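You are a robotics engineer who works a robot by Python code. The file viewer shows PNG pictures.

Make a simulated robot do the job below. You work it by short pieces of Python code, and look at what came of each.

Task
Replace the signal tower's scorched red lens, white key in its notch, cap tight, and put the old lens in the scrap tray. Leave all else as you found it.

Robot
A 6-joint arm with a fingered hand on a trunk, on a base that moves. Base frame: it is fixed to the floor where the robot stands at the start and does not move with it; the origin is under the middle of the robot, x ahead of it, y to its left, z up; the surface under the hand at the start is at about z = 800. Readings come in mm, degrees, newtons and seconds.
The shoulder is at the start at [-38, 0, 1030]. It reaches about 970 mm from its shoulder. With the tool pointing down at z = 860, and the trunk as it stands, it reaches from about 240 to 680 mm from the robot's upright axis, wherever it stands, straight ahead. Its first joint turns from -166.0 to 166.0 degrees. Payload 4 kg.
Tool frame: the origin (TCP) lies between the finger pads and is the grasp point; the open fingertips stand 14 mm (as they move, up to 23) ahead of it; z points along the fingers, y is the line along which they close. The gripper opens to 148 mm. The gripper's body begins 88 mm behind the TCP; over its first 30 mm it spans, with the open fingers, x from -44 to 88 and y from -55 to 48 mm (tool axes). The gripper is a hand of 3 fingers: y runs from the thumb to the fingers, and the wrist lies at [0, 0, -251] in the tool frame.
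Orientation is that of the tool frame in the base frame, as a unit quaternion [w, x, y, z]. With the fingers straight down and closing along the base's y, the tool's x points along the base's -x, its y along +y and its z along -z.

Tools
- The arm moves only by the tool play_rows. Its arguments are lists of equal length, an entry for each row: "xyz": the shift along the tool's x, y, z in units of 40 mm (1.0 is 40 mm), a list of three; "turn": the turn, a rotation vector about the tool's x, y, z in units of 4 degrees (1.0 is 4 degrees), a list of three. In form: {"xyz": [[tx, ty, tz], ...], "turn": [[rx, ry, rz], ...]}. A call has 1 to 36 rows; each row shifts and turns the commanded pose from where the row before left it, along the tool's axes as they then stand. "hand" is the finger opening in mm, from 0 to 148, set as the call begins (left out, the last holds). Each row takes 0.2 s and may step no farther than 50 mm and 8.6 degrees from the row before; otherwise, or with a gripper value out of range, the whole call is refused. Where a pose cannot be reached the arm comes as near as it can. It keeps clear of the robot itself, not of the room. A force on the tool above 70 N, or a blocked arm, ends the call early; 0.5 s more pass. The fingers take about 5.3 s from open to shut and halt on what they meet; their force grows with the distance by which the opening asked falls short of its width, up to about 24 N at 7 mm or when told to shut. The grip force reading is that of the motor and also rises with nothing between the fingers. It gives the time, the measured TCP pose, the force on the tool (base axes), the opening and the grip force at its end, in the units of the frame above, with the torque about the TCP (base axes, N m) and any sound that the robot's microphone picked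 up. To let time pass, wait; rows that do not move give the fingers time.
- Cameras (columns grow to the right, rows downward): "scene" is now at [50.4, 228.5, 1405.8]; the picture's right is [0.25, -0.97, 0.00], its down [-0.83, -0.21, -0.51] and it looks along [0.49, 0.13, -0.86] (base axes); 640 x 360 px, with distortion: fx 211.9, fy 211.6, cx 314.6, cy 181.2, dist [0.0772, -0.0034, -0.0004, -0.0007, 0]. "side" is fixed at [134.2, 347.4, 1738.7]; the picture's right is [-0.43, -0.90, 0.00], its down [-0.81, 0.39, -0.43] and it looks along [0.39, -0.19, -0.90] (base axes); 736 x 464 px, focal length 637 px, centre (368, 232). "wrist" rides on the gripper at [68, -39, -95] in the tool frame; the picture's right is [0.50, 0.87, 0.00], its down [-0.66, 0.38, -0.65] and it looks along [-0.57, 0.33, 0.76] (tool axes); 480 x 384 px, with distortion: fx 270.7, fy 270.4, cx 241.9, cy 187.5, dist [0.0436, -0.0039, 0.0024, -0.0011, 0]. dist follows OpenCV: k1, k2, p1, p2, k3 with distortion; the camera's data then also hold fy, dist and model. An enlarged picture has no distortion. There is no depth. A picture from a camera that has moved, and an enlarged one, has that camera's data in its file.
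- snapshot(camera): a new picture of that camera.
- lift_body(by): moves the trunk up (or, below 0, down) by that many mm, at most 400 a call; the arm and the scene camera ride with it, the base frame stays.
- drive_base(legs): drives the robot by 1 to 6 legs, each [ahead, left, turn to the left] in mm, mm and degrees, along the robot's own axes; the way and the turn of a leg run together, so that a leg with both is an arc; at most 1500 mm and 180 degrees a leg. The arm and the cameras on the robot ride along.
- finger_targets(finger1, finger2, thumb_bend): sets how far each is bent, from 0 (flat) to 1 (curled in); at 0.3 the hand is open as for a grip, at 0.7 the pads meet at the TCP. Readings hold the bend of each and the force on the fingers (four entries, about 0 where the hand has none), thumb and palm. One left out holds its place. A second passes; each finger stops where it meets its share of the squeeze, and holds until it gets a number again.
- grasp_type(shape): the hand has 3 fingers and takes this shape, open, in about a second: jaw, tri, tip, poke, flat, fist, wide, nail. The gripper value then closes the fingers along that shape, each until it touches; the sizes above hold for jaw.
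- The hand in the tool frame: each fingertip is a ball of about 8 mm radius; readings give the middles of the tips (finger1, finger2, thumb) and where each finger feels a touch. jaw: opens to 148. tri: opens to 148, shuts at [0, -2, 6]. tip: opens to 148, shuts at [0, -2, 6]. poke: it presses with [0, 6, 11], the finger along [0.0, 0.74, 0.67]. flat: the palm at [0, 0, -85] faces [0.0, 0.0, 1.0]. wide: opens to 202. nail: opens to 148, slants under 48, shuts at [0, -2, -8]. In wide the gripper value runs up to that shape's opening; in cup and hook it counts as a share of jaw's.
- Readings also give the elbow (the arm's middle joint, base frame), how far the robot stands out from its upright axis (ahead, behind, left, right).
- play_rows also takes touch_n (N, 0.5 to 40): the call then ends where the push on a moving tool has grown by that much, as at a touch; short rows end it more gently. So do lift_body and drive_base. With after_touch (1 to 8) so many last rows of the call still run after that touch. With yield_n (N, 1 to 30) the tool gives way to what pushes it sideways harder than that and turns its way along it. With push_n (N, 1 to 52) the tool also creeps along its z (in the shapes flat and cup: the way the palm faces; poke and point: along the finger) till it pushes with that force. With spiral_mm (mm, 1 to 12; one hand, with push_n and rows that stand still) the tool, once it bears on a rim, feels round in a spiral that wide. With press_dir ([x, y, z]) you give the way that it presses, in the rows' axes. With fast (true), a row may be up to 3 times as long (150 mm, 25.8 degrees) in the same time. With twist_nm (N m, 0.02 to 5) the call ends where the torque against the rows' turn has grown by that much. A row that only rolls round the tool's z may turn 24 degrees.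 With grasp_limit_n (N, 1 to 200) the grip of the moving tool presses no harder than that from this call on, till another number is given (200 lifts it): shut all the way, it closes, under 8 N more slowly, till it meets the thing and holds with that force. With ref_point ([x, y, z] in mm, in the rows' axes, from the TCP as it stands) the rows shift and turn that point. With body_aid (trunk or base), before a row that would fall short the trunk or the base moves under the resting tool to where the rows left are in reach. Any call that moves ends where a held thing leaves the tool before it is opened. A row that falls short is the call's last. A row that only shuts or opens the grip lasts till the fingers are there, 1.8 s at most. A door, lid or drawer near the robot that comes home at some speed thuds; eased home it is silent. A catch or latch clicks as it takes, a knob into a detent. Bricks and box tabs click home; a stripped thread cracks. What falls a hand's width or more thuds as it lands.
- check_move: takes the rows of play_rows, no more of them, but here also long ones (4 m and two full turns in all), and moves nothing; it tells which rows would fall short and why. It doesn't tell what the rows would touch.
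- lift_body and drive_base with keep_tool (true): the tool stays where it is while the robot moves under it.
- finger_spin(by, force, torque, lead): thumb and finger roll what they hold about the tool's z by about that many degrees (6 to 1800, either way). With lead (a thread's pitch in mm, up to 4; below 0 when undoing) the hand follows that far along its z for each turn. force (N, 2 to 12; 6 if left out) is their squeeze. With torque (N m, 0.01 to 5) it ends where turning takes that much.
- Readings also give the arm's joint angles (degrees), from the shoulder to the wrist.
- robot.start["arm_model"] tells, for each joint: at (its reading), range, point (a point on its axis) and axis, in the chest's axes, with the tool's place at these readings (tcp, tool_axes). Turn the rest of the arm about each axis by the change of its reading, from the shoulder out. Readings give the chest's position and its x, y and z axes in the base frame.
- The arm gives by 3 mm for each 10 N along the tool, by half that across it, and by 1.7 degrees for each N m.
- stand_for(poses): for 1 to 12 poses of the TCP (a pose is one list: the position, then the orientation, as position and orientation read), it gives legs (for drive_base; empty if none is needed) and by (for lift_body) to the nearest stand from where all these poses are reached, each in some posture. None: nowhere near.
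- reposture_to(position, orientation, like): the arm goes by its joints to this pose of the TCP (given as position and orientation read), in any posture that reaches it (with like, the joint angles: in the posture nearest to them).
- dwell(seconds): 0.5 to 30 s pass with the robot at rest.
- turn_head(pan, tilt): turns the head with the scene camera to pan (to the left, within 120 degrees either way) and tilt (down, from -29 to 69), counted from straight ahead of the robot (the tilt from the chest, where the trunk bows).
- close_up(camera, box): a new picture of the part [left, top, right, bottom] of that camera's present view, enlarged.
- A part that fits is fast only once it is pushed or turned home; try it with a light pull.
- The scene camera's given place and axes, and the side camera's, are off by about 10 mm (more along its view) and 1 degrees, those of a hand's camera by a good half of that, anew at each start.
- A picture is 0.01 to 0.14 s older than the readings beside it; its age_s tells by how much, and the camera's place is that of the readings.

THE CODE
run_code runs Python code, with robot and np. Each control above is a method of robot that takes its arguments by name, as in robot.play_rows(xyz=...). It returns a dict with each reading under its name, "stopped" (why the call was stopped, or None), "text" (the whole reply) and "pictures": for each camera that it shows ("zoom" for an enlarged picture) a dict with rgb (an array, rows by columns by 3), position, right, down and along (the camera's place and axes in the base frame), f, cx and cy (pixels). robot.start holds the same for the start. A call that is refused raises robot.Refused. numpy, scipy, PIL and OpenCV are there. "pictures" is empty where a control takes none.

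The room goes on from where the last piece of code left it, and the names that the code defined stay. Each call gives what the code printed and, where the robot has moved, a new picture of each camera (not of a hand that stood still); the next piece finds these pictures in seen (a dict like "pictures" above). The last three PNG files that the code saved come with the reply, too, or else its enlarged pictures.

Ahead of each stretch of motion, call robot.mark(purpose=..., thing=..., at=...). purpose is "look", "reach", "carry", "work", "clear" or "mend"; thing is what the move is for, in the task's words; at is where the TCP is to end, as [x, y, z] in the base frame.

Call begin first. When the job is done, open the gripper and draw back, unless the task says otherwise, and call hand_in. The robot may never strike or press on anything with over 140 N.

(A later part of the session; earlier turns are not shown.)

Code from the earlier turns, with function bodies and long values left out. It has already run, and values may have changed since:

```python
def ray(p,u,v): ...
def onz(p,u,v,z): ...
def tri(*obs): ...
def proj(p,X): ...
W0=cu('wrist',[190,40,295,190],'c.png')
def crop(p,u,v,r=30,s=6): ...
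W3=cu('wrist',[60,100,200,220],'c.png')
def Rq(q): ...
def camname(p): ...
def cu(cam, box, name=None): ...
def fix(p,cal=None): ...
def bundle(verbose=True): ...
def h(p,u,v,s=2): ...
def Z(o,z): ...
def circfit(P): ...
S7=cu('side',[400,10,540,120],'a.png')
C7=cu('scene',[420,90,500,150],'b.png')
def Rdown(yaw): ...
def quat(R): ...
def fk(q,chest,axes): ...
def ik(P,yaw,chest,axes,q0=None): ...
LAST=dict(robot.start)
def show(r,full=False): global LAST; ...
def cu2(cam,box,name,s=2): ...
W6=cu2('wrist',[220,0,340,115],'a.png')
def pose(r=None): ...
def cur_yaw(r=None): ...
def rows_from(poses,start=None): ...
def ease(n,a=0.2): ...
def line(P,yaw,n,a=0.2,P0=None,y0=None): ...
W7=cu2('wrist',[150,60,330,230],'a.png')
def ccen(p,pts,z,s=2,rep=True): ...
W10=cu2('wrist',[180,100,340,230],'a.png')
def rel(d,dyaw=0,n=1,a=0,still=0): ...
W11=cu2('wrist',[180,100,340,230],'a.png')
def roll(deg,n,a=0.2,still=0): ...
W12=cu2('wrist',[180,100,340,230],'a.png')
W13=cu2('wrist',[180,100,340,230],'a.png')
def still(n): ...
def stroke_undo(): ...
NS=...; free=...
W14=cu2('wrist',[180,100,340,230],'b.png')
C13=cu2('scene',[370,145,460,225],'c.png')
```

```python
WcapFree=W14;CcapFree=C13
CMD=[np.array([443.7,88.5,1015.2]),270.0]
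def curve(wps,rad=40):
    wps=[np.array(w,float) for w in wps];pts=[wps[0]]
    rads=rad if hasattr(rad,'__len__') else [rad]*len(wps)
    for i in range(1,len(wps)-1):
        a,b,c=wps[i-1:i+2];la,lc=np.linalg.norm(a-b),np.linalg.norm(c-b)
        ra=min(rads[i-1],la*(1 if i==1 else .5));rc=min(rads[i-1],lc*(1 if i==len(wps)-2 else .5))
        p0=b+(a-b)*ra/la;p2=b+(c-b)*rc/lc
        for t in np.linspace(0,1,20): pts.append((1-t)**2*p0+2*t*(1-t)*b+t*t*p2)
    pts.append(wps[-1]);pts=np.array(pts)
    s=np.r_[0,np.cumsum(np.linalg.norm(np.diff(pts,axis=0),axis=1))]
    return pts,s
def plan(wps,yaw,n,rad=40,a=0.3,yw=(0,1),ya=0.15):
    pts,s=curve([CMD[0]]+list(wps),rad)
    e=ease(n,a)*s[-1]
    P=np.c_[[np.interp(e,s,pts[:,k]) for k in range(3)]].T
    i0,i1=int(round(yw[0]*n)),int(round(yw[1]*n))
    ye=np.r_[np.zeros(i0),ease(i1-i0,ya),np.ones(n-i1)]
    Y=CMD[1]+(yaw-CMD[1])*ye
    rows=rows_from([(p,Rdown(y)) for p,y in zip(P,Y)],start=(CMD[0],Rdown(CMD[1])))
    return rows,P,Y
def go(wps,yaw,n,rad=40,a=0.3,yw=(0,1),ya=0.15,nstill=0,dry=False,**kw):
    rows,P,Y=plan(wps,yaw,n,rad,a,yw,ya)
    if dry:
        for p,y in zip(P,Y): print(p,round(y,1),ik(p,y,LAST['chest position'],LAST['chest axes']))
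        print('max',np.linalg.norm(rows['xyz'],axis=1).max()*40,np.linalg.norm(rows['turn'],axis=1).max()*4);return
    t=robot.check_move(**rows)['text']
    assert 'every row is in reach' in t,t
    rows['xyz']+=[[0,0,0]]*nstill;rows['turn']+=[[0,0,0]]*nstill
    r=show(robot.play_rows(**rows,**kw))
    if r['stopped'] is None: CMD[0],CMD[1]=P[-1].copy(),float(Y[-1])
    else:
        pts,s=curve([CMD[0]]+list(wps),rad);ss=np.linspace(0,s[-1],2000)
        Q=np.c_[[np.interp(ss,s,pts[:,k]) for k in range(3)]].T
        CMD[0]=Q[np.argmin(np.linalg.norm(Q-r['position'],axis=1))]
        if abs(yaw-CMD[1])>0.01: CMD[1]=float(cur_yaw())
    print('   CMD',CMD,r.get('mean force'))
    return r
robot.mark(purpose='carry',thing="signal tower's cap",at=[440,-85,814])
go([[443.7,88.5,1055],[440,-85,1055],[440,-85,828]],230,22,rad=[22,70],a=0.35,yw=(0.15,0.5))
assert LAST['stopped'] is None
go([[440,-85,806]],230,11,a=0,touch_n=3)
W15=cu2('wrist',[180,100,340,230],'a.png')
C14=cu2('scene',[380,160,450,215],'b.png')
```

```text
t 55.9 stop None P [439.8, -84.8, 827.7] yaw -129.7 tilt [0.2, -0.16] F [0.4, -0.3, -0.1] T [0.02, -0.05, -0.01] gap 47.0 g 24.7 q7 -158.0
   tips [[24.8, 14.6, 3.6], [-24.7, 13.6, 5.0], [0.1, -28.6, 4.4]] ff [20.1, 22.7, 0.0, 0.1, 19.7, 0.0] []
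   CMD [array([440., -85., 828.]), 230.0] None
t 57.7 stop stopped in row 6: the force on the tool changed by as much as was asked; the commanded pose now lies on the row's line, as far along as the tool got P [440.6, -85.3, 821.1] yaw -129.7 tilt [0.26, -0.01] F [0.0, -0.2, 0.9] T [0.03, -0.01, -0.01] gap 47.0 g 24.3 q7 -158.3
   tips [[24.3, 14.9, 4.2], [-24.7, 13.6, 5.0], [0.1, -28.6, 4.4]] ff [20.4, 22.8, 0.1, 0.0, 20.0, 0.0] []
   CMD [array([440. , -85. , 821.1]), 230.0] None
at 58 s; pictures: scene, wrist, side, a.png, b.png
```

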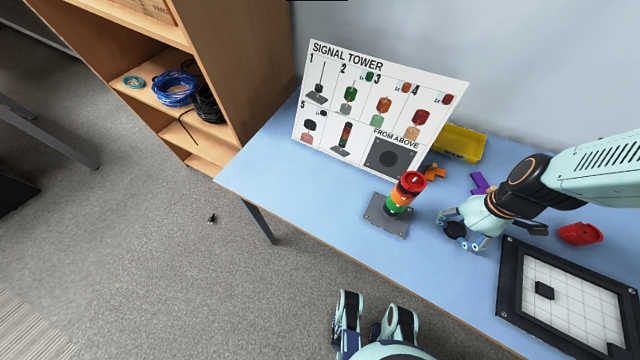

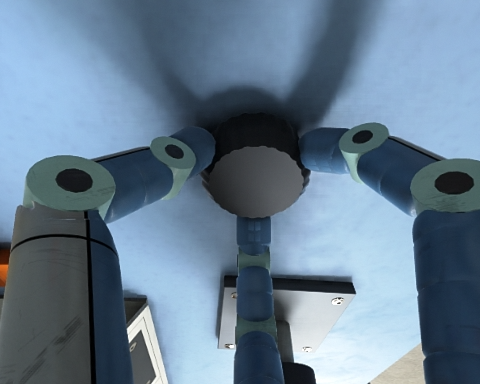

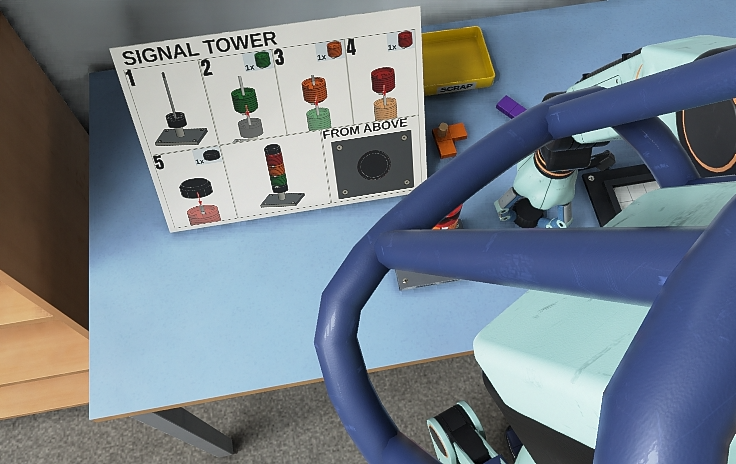

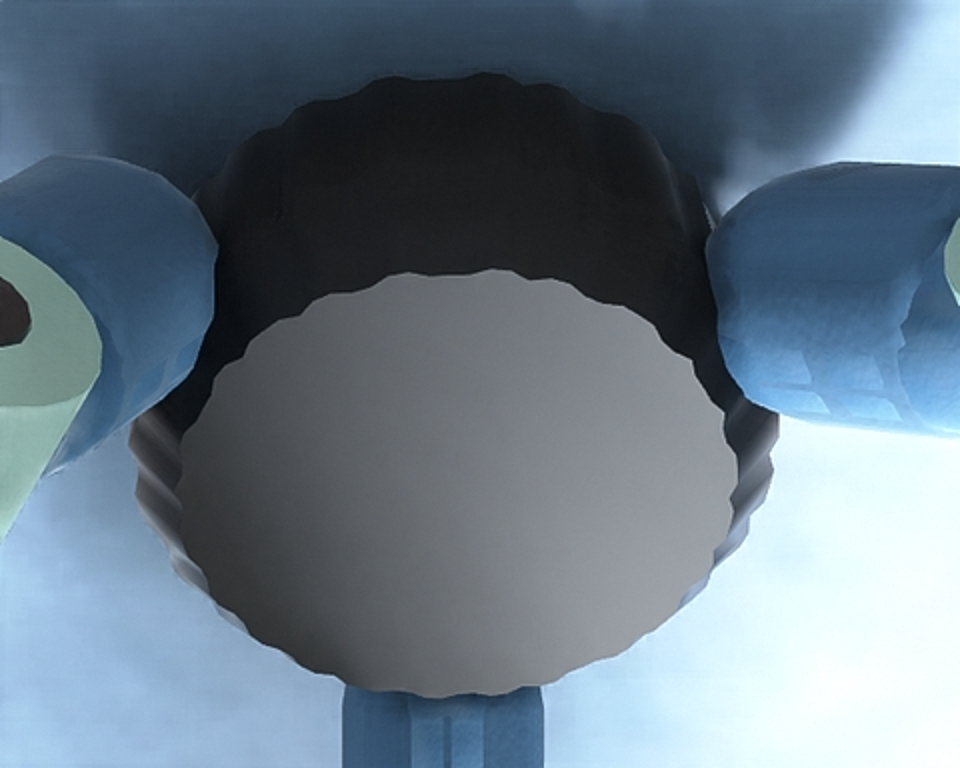

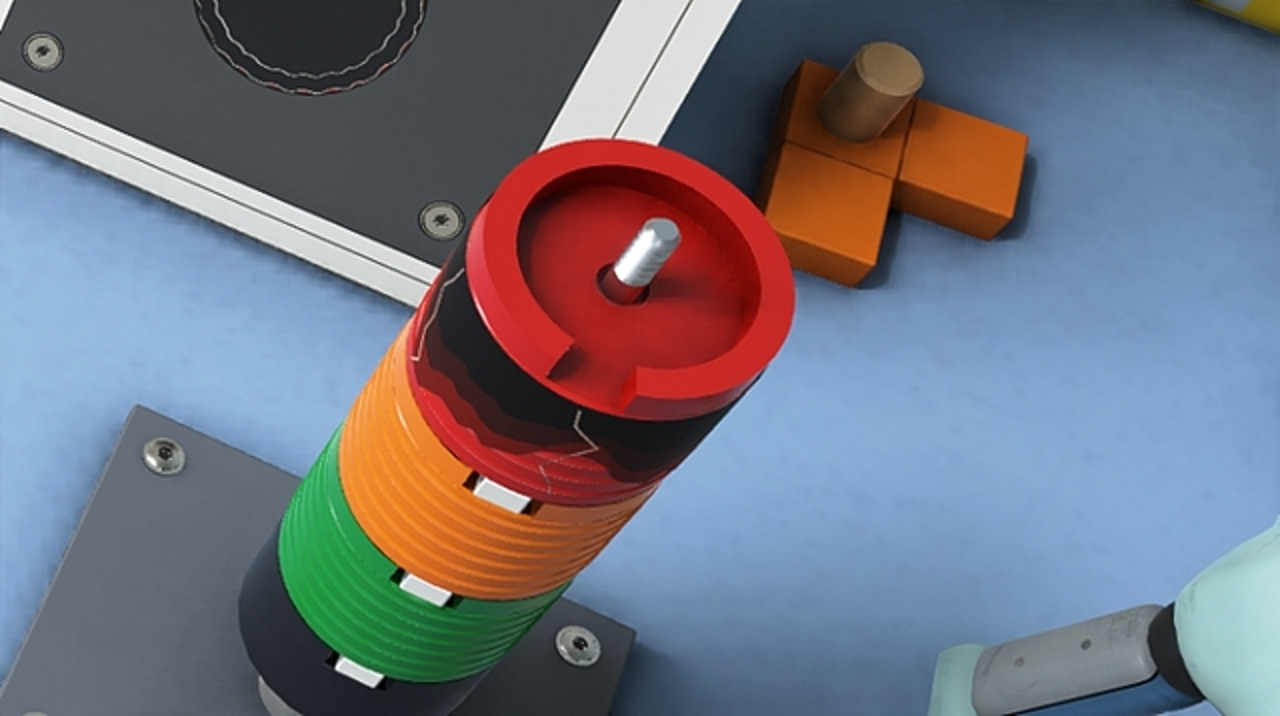

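```python
print(LAST['text'])
pts15=[(181,490),(737,490),(495,269),(450,696),(246,352),(655,322),(235,622),(680,607),(330,294),(575,672)]
for z in (818,821,824): ccen(W15,pts15,z)
ptsF=[(170,550),(760,520),(500,322),(470,755),(243,407),(672,375),(232,675),(695,665),(330,347),(590,728)]
for z in (1020,1023,1026): ccen(WcapFree,ptsF,z)
C15=cu2('scene',[425,200,500,260],'a.png')
S8=cu2('side',[480,175,590,245],'b.png')
o,d=ray(fix(C14),*h(C14,666,229)[1:]);t=np.dot(np.array([444,89])-o[:2],d[:2])/np.dot(d[:2],d[:2]);print('rod top',o+t*d)
ccen(C14,[(482,230),(795,290),(600,139),(690,399),(556,357),(631,390),(735,190),(520,160),(770,365)],995)
```

```text
time: 57.7
position: [440.6, -85.3, 821.1]
orientation: [0.002, -0.425, 0.905, -0.001]
contact_force: [0.0, -0.2, 0.9]
wrist_torque: [0.03, -0.01, -0.01]
finger_gap: 47.0
grasp_force: 24.3
shape: jaw
bend: [0.59, 0.59, 0.57]
finger forces: [20.4, 22.8, 0.1, 0.0, 20.0, 0.0]
fingertips: [[24.3, 14.9, 4.2], [-24.7, 13.6, 5.0], [0.1, -28.6, 4.4]]
touch: [[19.3, 12.3, 3.5], [-21.0, 12.0, 5.3], [-1.1, -25.5, 4.9]]
joint angles: [13.5, 12.7, 0.0, 129.3, 5.4, 27.5, -158.3]
elbow: [252.2, -30.5, 1357.4]
joints allow a turn about the tool's z of: [330.0, -10.0]
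trunk travel left (down, up): [-181.0, 136.0]
robot x, y, heading: [111.0, -1.2, 0.0]
stands out: [390.0, 312.0, 348.0, 260.0]
chest position: [42.8, -0.2, 1035.1]
chest axes: [[0.9826, 0.0, -0.1855], [0.0, 1.0, 0.0], [0.1855, 0.0, 0.9826]]
head pan, tilt: [14.2, 59.4]
stopped in row 6: the force on the tool changed by as much as was asked; the commanded pose now lies on the row's line, as far along as the tool got
circle [439.8 -82. ] 21.47 0.16
circle [439.6 -84.6] 20.78 0.16
circle [439.4 -87.1] 20.1 0.15
circle [442.6  91.1] 21.5 0.16
circle [444.2  88.8] 20.76 0.16
circle [445.8  86.6] 20.02 0.15
rod top [ 444.    89.  1006.1]
circle [444.   89.1] 24.93 0.38
at 58 s; pictures: a.png, b.png
```

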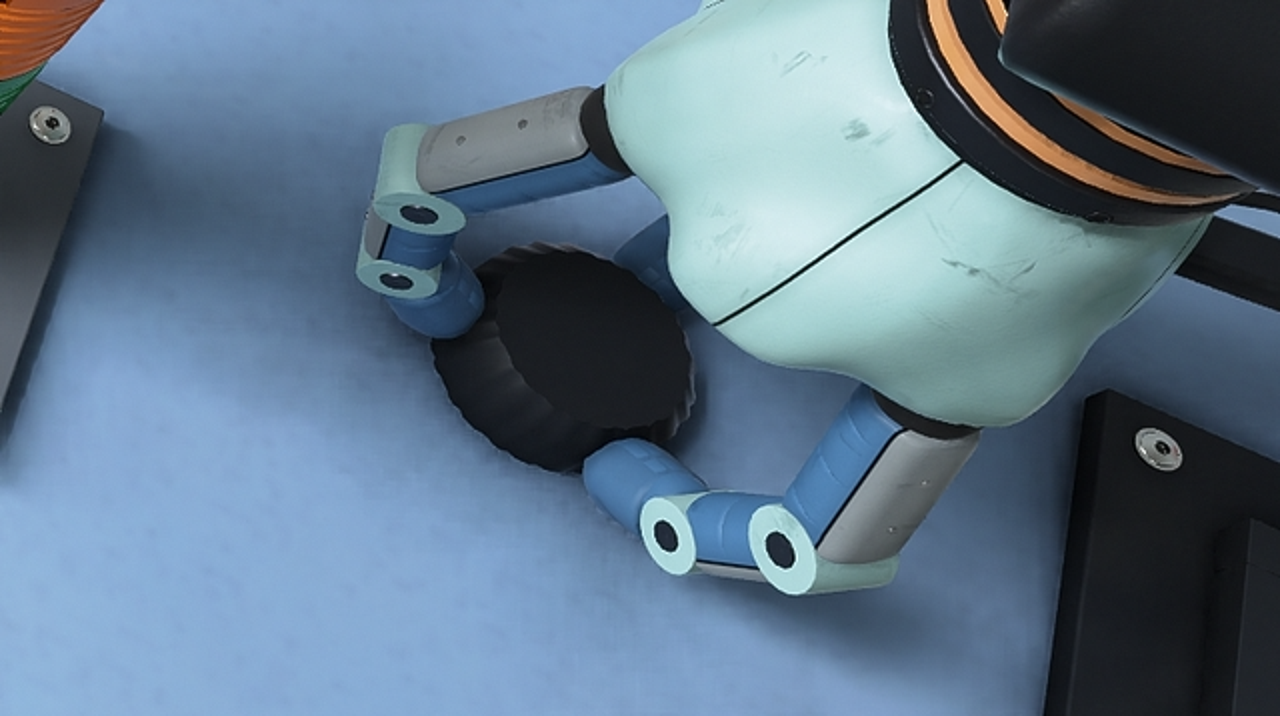

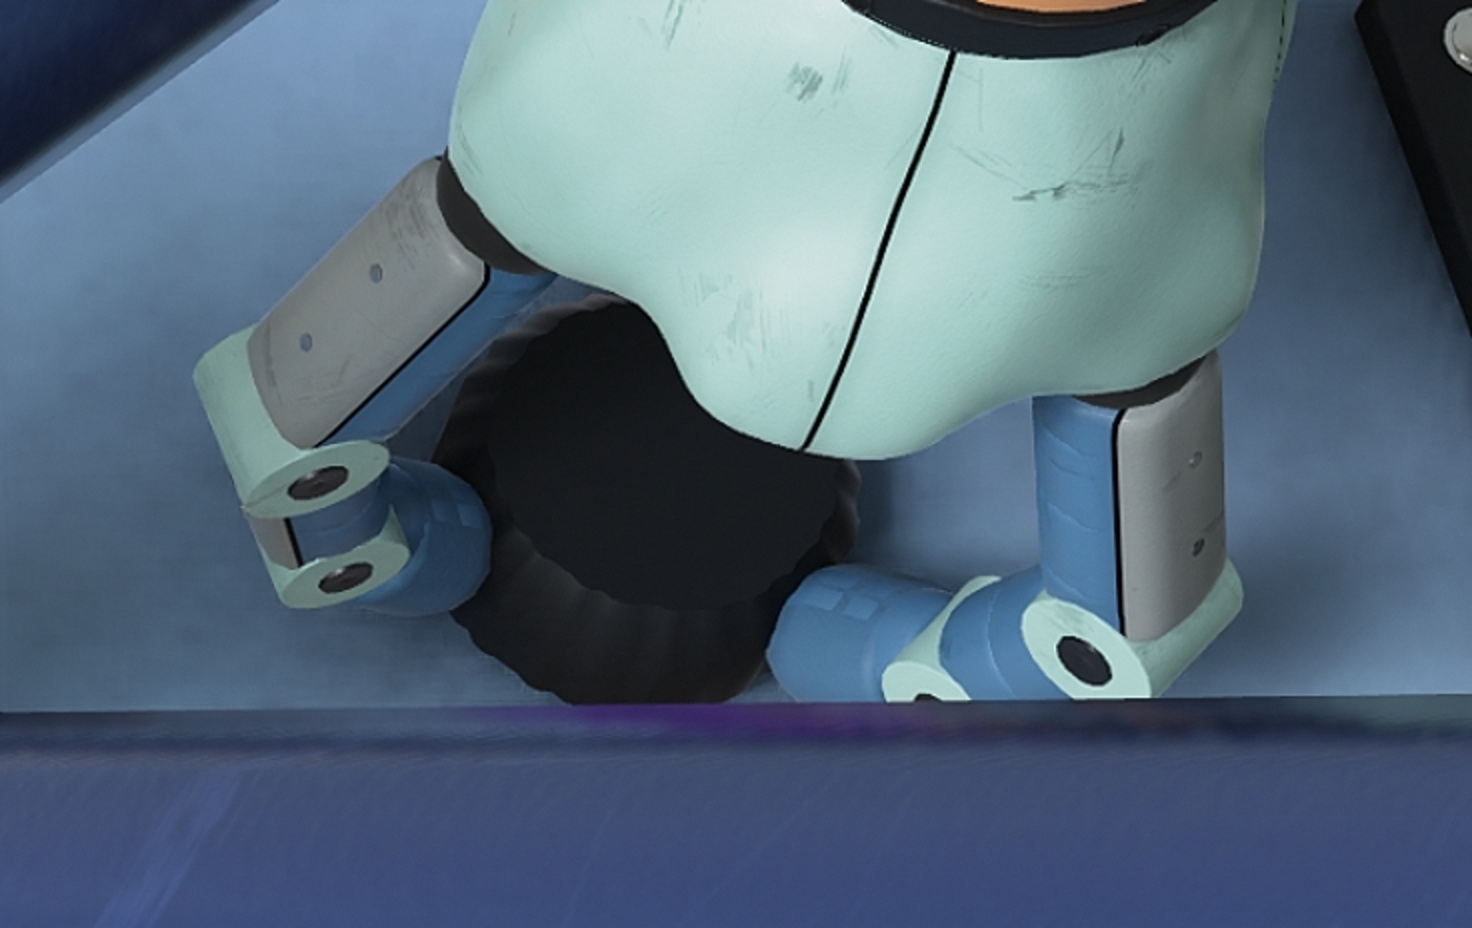

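```python
robot.mark(purpose='clear',thing="signal tower's cap",at=[440,-85,821])
show(robot.play_rows(**still(1),hand=64))
assert LAST['finger_gap']>58
W16=cu2('wrist',[180,100,340,230],'a.png')
robot.mark(purpose='reach',thing="scorched red lens",at=[443.8,88.7,976])
go([[440,-85,1052],[443.8,88.7,1052],[443.8,88.7,976]],255,22,rad=[90,28],a=0.45,yw=(0.35,0.8))
W17=cu2('wrist',[170,110,350,254],'b.png')
C16=cu2('scene',[370,150,480,250],'c.png')
```

```text
t 58.6 stop None P [440.6, -85.3, 820.8] yaw -129.7 tilt [0.2, -0.16] F [0.5, 0.5, -0.1] T [0.01, 0.0, -0.01] gap 63.0 g 0.2 q7 -158.2
   tips [[32.6, 19.0, 5.3], [-33.5, 20.5, 5.6], [0.1, -38.7, 6.2]] ff [0.0, 0.0, 0.0, 0.0, 0.0, 0.1] []
t 63.3 stop None P [445.0, 89.4, 973.3] yaw -105.0 tilt [-0.11, -0.23] F [-0.3, -0.3, -0.3] T [-0.04, -0.03, 0.02] gap 63.2 g 0.0 q7 -147.7
   tips [[34.6, 20.3, 5.8], [-33.5, 20.5, 5.6], [-0.3, -39.7, 5.9]] ff [0.0, 0.0, 0.0, 0.0, 0.1, 0.0] []
   CMD [array([443.8,  88.7, 976. ]), 255.0] None
at 63 s; pictures: scene, wrist, side, a.png, b.png, c.png
```

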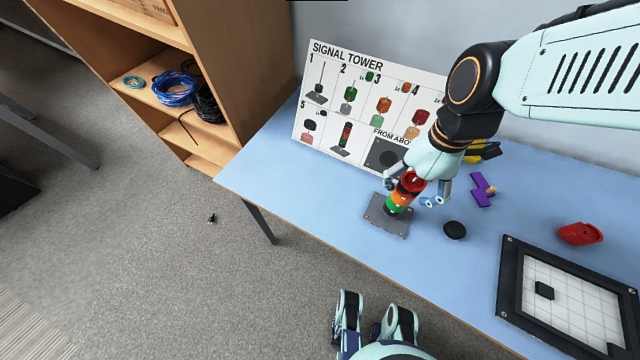

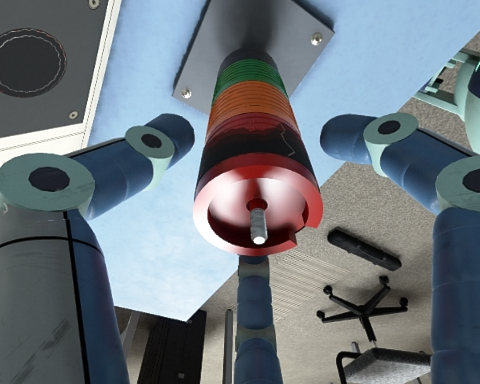

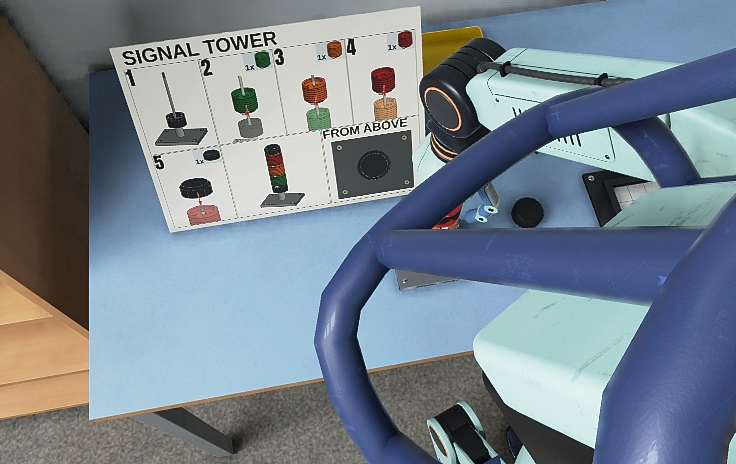

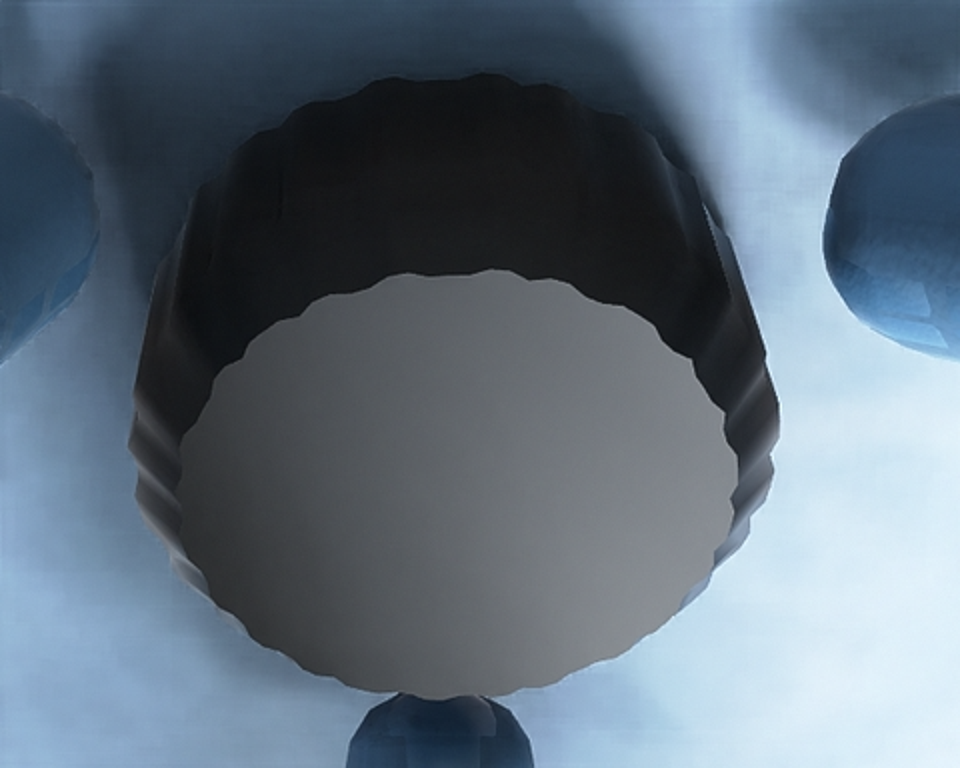

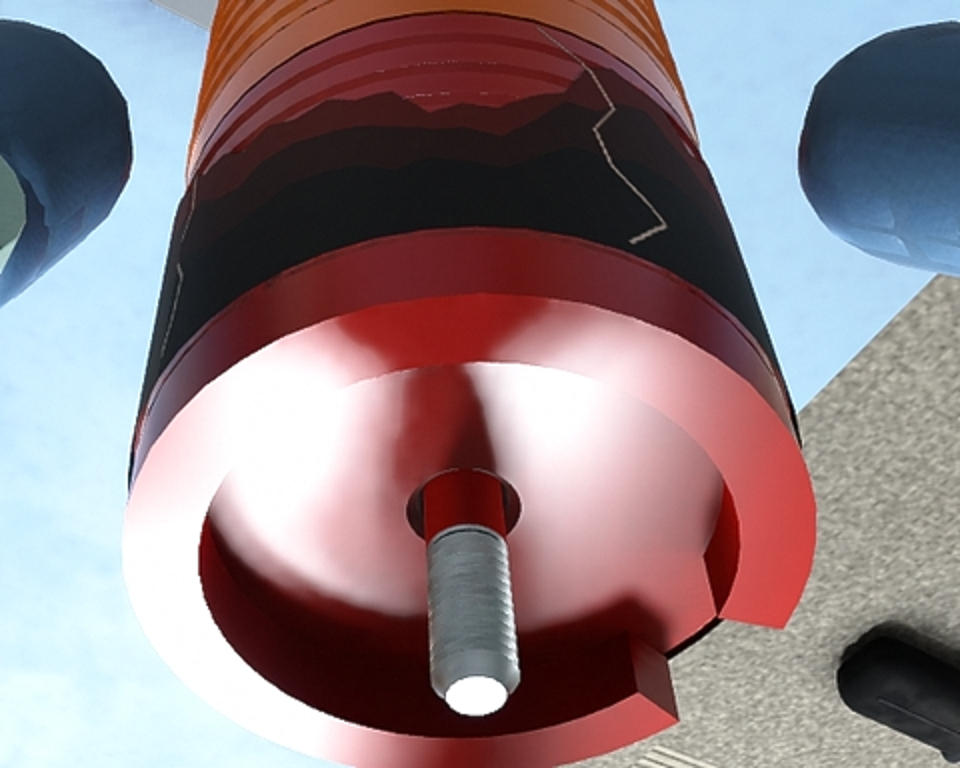

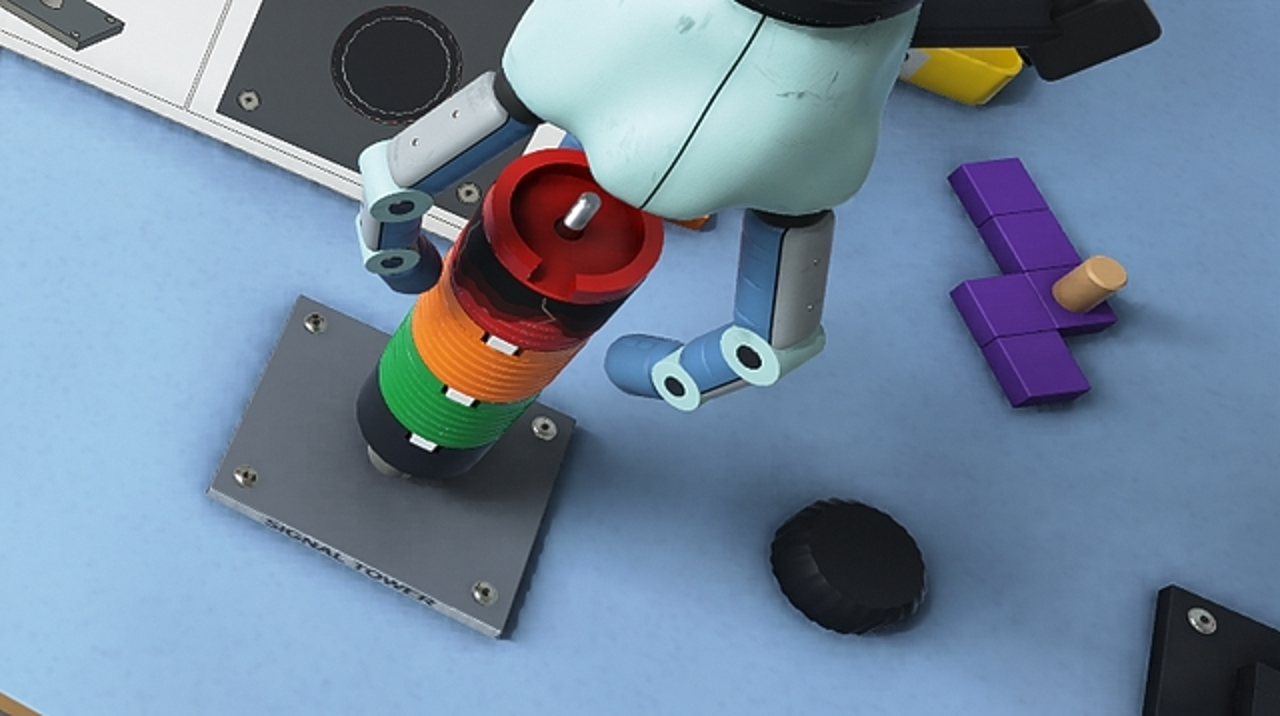

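```python
az=np.mean([-p['along'][2] for p in (W0,W6,W7,W10,W11,W12,W13,W14,W15,W17)]);print(np.round(az,4).tolist())
def toolcam(p):
    q=dict(p);c,s=np.cos(np.radians(-30)),np.sin(np.radians(-30));ah=np.sqrt(1-az**2)
    q['position']=np.array([67.7,-39.1,-95.2]);q['along']=np.array([-ah*c,-ah*s,az]);q['right']=np.array([-s,c,0]);q['down']=np.cross(q['along'],q['right'])
    return fix(q)
def tcirc(p,pts,rad,s=2):
    q=toolcam(p)
    def f(z): return circfit([onz(q,*h(p,u,v,s)[1:],z) for u,v in pts])
    c0,r0,_=f(0);z=q['position'][2]*(1-rad/r0);c,r,sd=f(z)
    return np.r_[c,z],sd
print('cap free',tcirc(WcapFree,ptsF,20.72),'cap table',tcirc(W15,pts15,20.72))
pts17=[(122,540),(817,520),(480,293),(230,372),(720,368),(783,628),(678,720),(320,762),(180,675),(143,463),(790,440)]
c,sd=tcirc(W17,pts17,25);print('lens',c,sd)
q=toolcam(W17);n=[onz(q,*h(W17,u,v)[1:],c[2]) for u,v in [(783,628),(678,720)]];m=(n[0]+n[1])/2-c;print('notch tool angle',np.degrees(np.arctan2(m[1],m[0])),np.linalg.norm(n[0]-n[1]))
show(robot.play_rows(**still(3),hand=0,grasp_limit_n=10),True)
W18=cu2('wrist',[170,120,350,264],'b.png')
```

```text
0.7575
cap free (array([ 0.3, -0.3, -8. ]), np.float64(0.15)) cap table (array([-0.1, -0.3, -1.4]), np.float64(0.15))
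lens [ -0.6  -0.3 -20. ] 0.21
notch tool angle 88.4596210819845 12.965335581360666
t 64.9 stop None P [445.2, 89.5, 973.5] yaw -105.0 tilt [-0.11, -0.23] F [-0.3, -0.1, -0.2] T [0.03, -0.02, 0.01] gap 46.5 g 10.4 q7 -147.7
time: 64.9
position: [445.2, 89.5, 973.5]
orientation: [-0.002, -0.609, 0.793, -0.001]
contact_force: [-0.3, -0.1, -0.2]
mean force: [0.02, -0.05, 0.37]
wrist_torque: [0.03, -0.02, 0.01]
finger_gap: 46.5
grasp_force: 10.4
shape: jaw
bend: [0.58, 0.58, 0.57]
finger forces: [7.7, 8.4, 0.1, 0.1, 9.0, 0.1]
fingertips: [[25.6, 16.0, 5.6], [-26.0, 15.0, 5.6], [-0.3, -30.4, 6.3]]
touch: [[22.0, 11.9, 5.2], [-21.1, 13.6, 6.7], [-0.3, -24.4, 6.9]]
joint angles: [-15.4, -3.9, 0.0, 119.7, -3.9, 54.1, -147.7]
elbow: [154.4, 2.6, 1396.4]
joints allow a turn about the tool's z of: [320.0, -20.0]
trunk travel left (down, up): [-181.0, 136.0]
robot x, y, heading: [111.0, -1.2, 0.0]
stands out: [403.0, 312.0, 348.0, 260.0]
chest position: [42.9, -0.2, 1035.1]
chest axes: [[0.9826, 0.0, -0.1856], [0.0, 1.0, 0.0], [0.1856, 0.0, 0.9826]]
head pan, tilt: [14.2, 59.4]
at 65 s; pictures: scene, wrist, side, b.png
```

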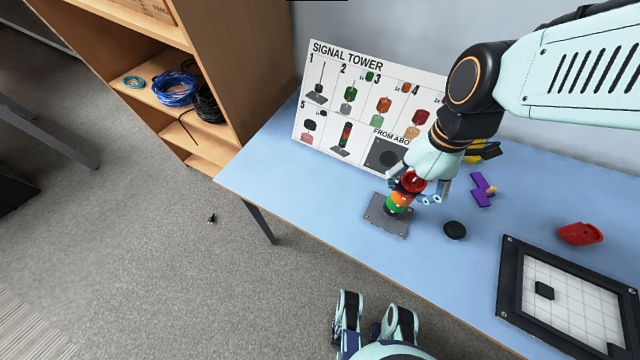

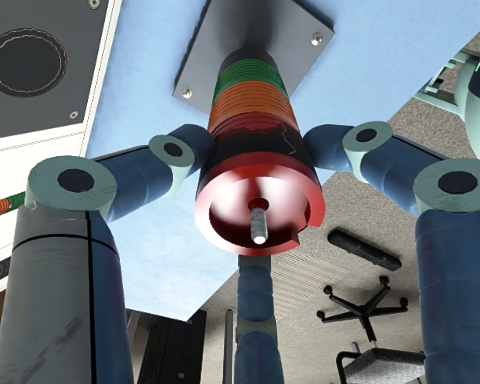

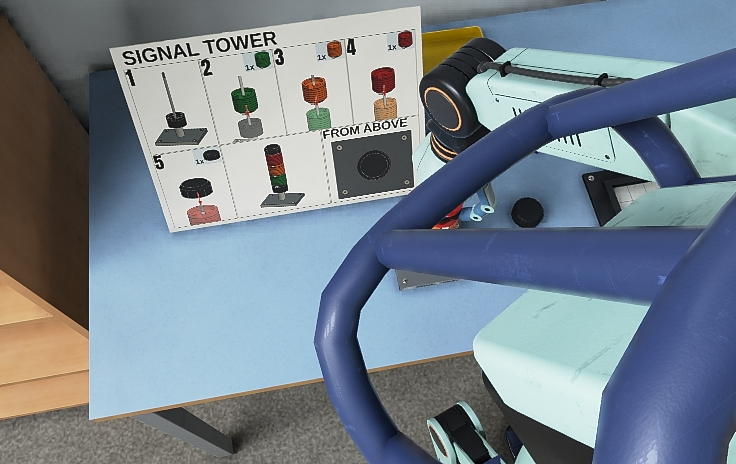

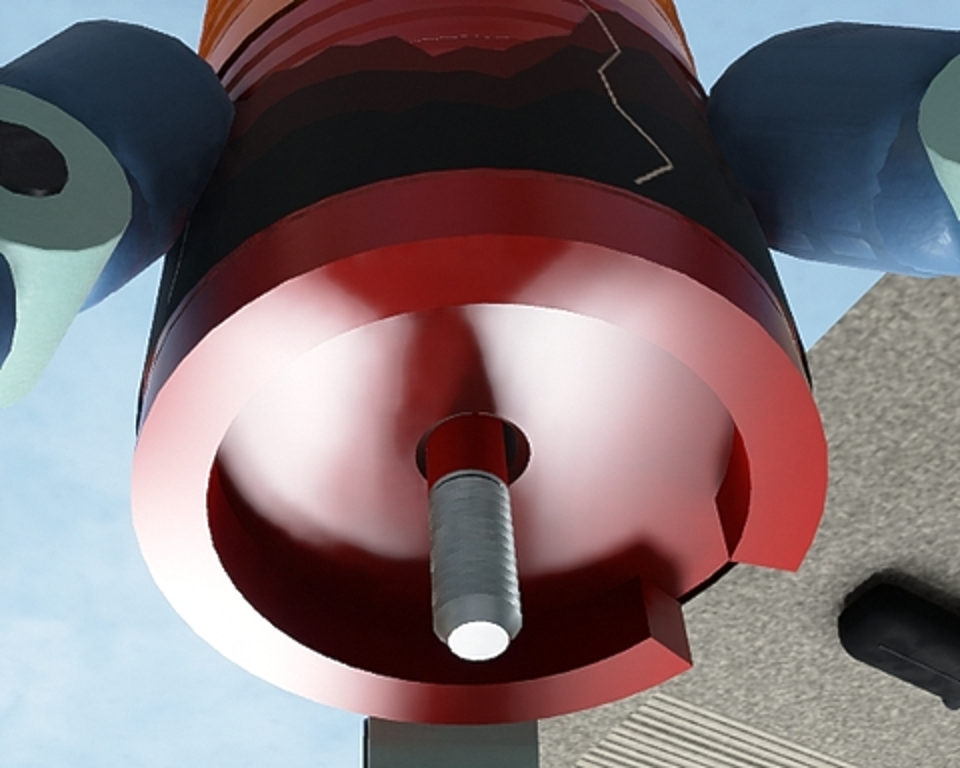

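```python
robot.mark(purpose='carry',thing="scorched red lens",at=[752,-118,830])
go([[443.8,88.7,1050]],255,15,a=0.1,touch_n=8)
W19=cu2('wrist',[170,120,350,264],'a.png')
C17=cu2('scene',[370,130,490,230],'b.png')
```

```text
t 68.7 stop None P [443.7, 88.3, 1048.3] yaw -105.0 tilt [-0.04, -0.32] F [-0.3, 0.3, -0.8] T [-0.01, 0.02, -0.01] gap 46.0 g 9.9 q7 -147.9
   tips [[25.6, 14.6, 5.4], [-26.0, 15.0, 5.6], [-0.7, -30.8, 6.5]] ff [7.9, 8.5, 0.0, 0.0, 9.6, 0.1] []
   CMD [array([ 443.8,   88.7, 1050. ]), 255.0] None
at 69 s; pictures: scene, wrist, side, a.png, b.png
```

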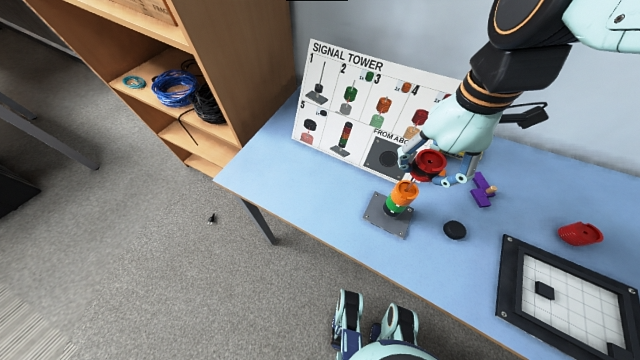

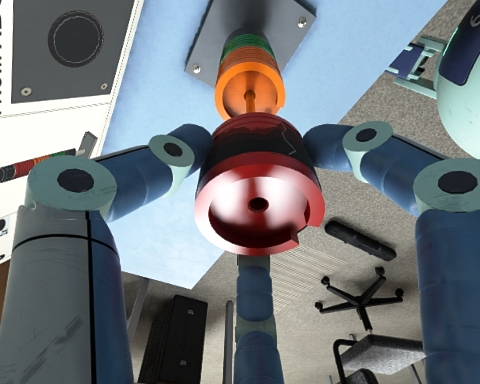

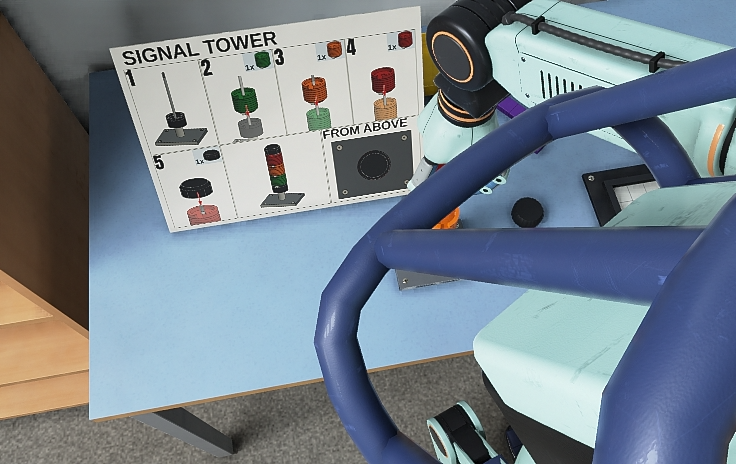

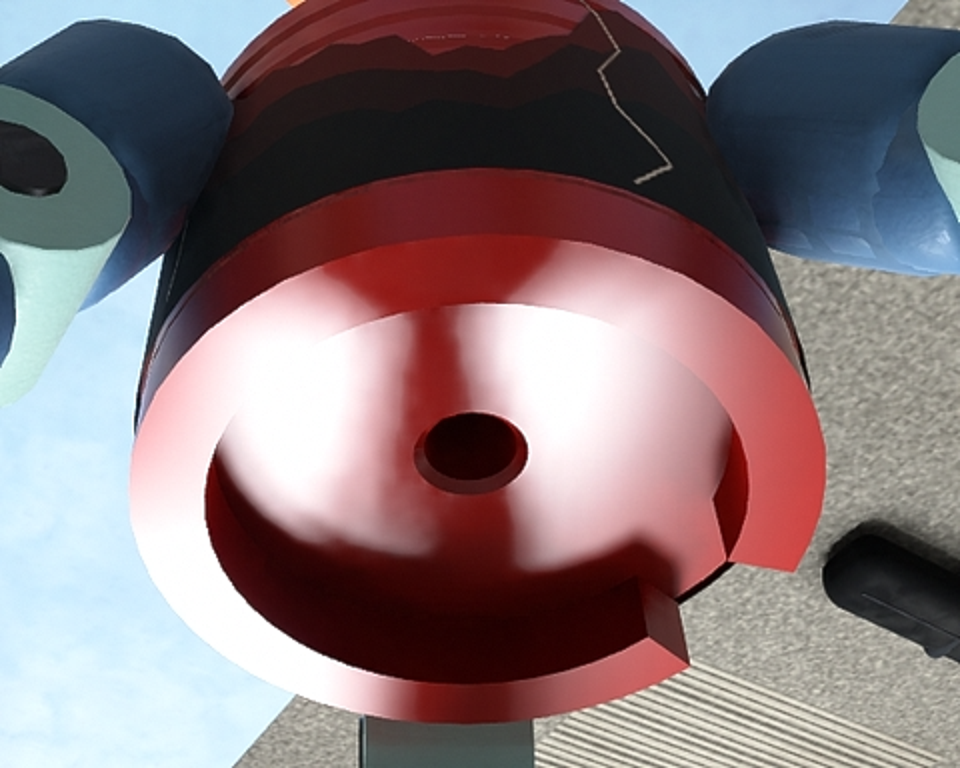

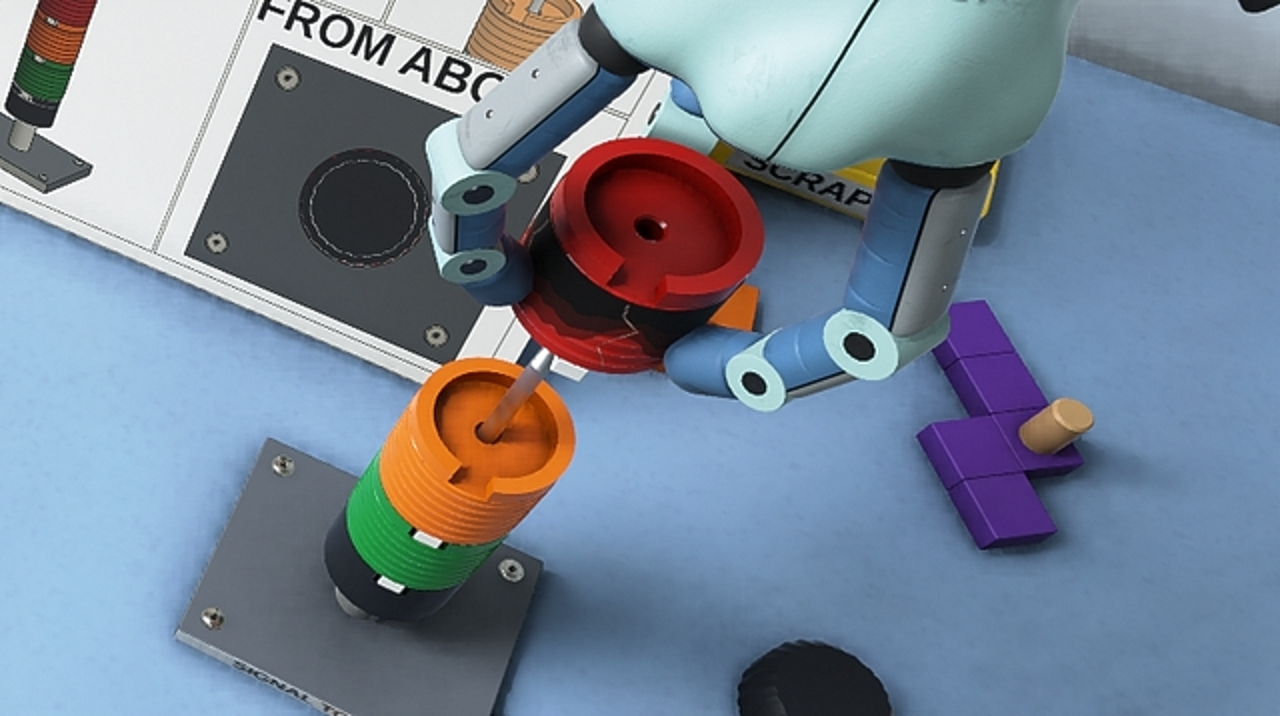

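```python
W20=cu2('wrist',[200,45,300,125],'a.png')
C18=cu2('scene',[380,145,470,215],'b.png')
pw=dict(seen['wrist']);pw['cam']='wrist';q=toolcam(pw)
for nm,(u,v) in dict(dist_c=(172,149),dist_edge=(165,135),dist_open=(149,141),mid_c=(73,180),mid_open=(47,179),mid_edge=(27,180)).items():
    o,d=ray(q,u,v);print(nm,o+d*(9.5-o[0])/d[0])
B=tri((fix(S7),408,70),(fix(C7),447,139));F=tri((fix(S7),471,279),(fix(C7),416,259));print(B,F)
zr=(B[0][2]+F[0][2])/2
K=np.array([onz(fix(C7),u,v,zr) for u,v in [(450,138),(418,262),(219,65),(171,179)]]);print(K,K.mean(0))
print(onz(fix(W3),226,266,zr),onz(fix(W3),146,349,zr))
```

```text
dist_c [  9.5 -40.  -16. ]
dist_edge [  9.5 -43.7 -10.1]
dist_open [  9.5 -47.4 -17.2]
mid_c [  9.5 -58.1 -43.4]
mid_open [  9.5 -62.3 -45.6]
mid_edge [  9.5 -64.9 -47.6]
(array([ 797.2, -189.7,  830.3]), [0.1, 0.1]) (array([ 688.3, -159.8,  830.2]), [0.8, 0.8])
[[ 798.6 -191.7  830.2]
 [ 686.2 -161.6  830.2]
 [ 832.9  -56.8  830.2]
 [ 719.9  -25.4  830.2]] [ 759.4 -108.9  830.2]
[724.5 -28.8 830.2] [832.4 -57.5 830.2]
at 69 s; pictures: a.png, b.png
```

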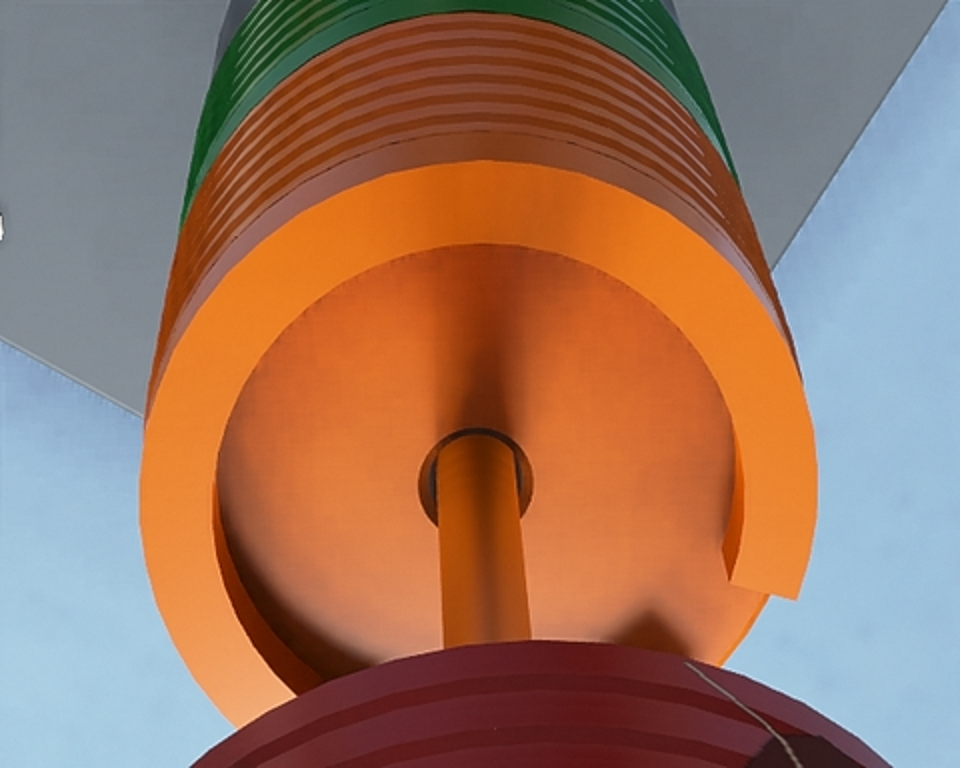

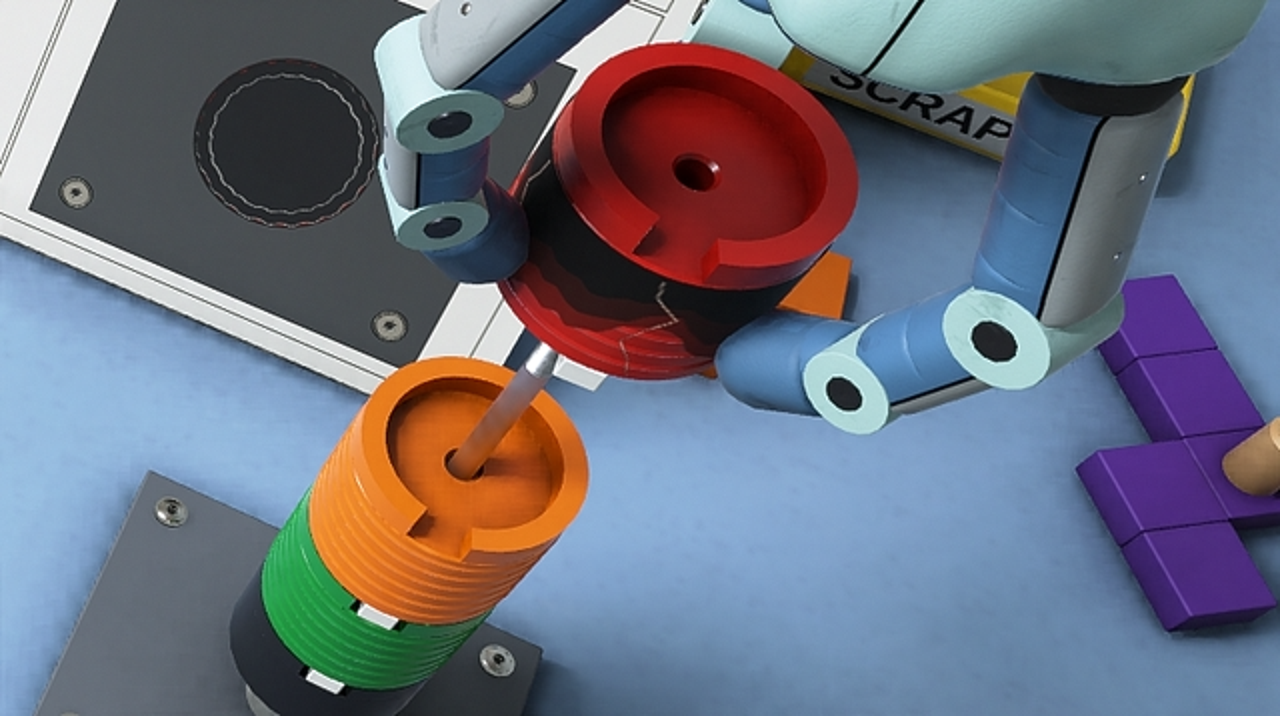

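```python
go([[570,-105,1050],[756,-117,945],[756,-117,858]],165,20,rad=[90,50],a=0.35,yw=(0.15,0.85))
W21=cu2('wrist',[60,0,440,300],'a.png')
C19=cu2('scene',[410,90,530,190],'b.png')
```

```text
t 72.9 stop None P [756.2, -117.2, 855.2] yaw 165.2 tilt [0.21, -0.14] F [0.6, -0.2, -0.6] T [0.01, -0.01, 0.04] gap 45.6 g 10.3 q7 -85.5
   tips [[25.9, 15.8, 5.1], [-26.0, 15.0, 5.6], [-0.7, -30.8, 6.5]] ff [7.7, 7.9, 0.0, 0.0, 9.4, 0.0] []
   CMD [array([ 756., -117.,  858.]), 165.0] None
at 73 s; pictures: scene, wrist, side, a.png, b.png
```

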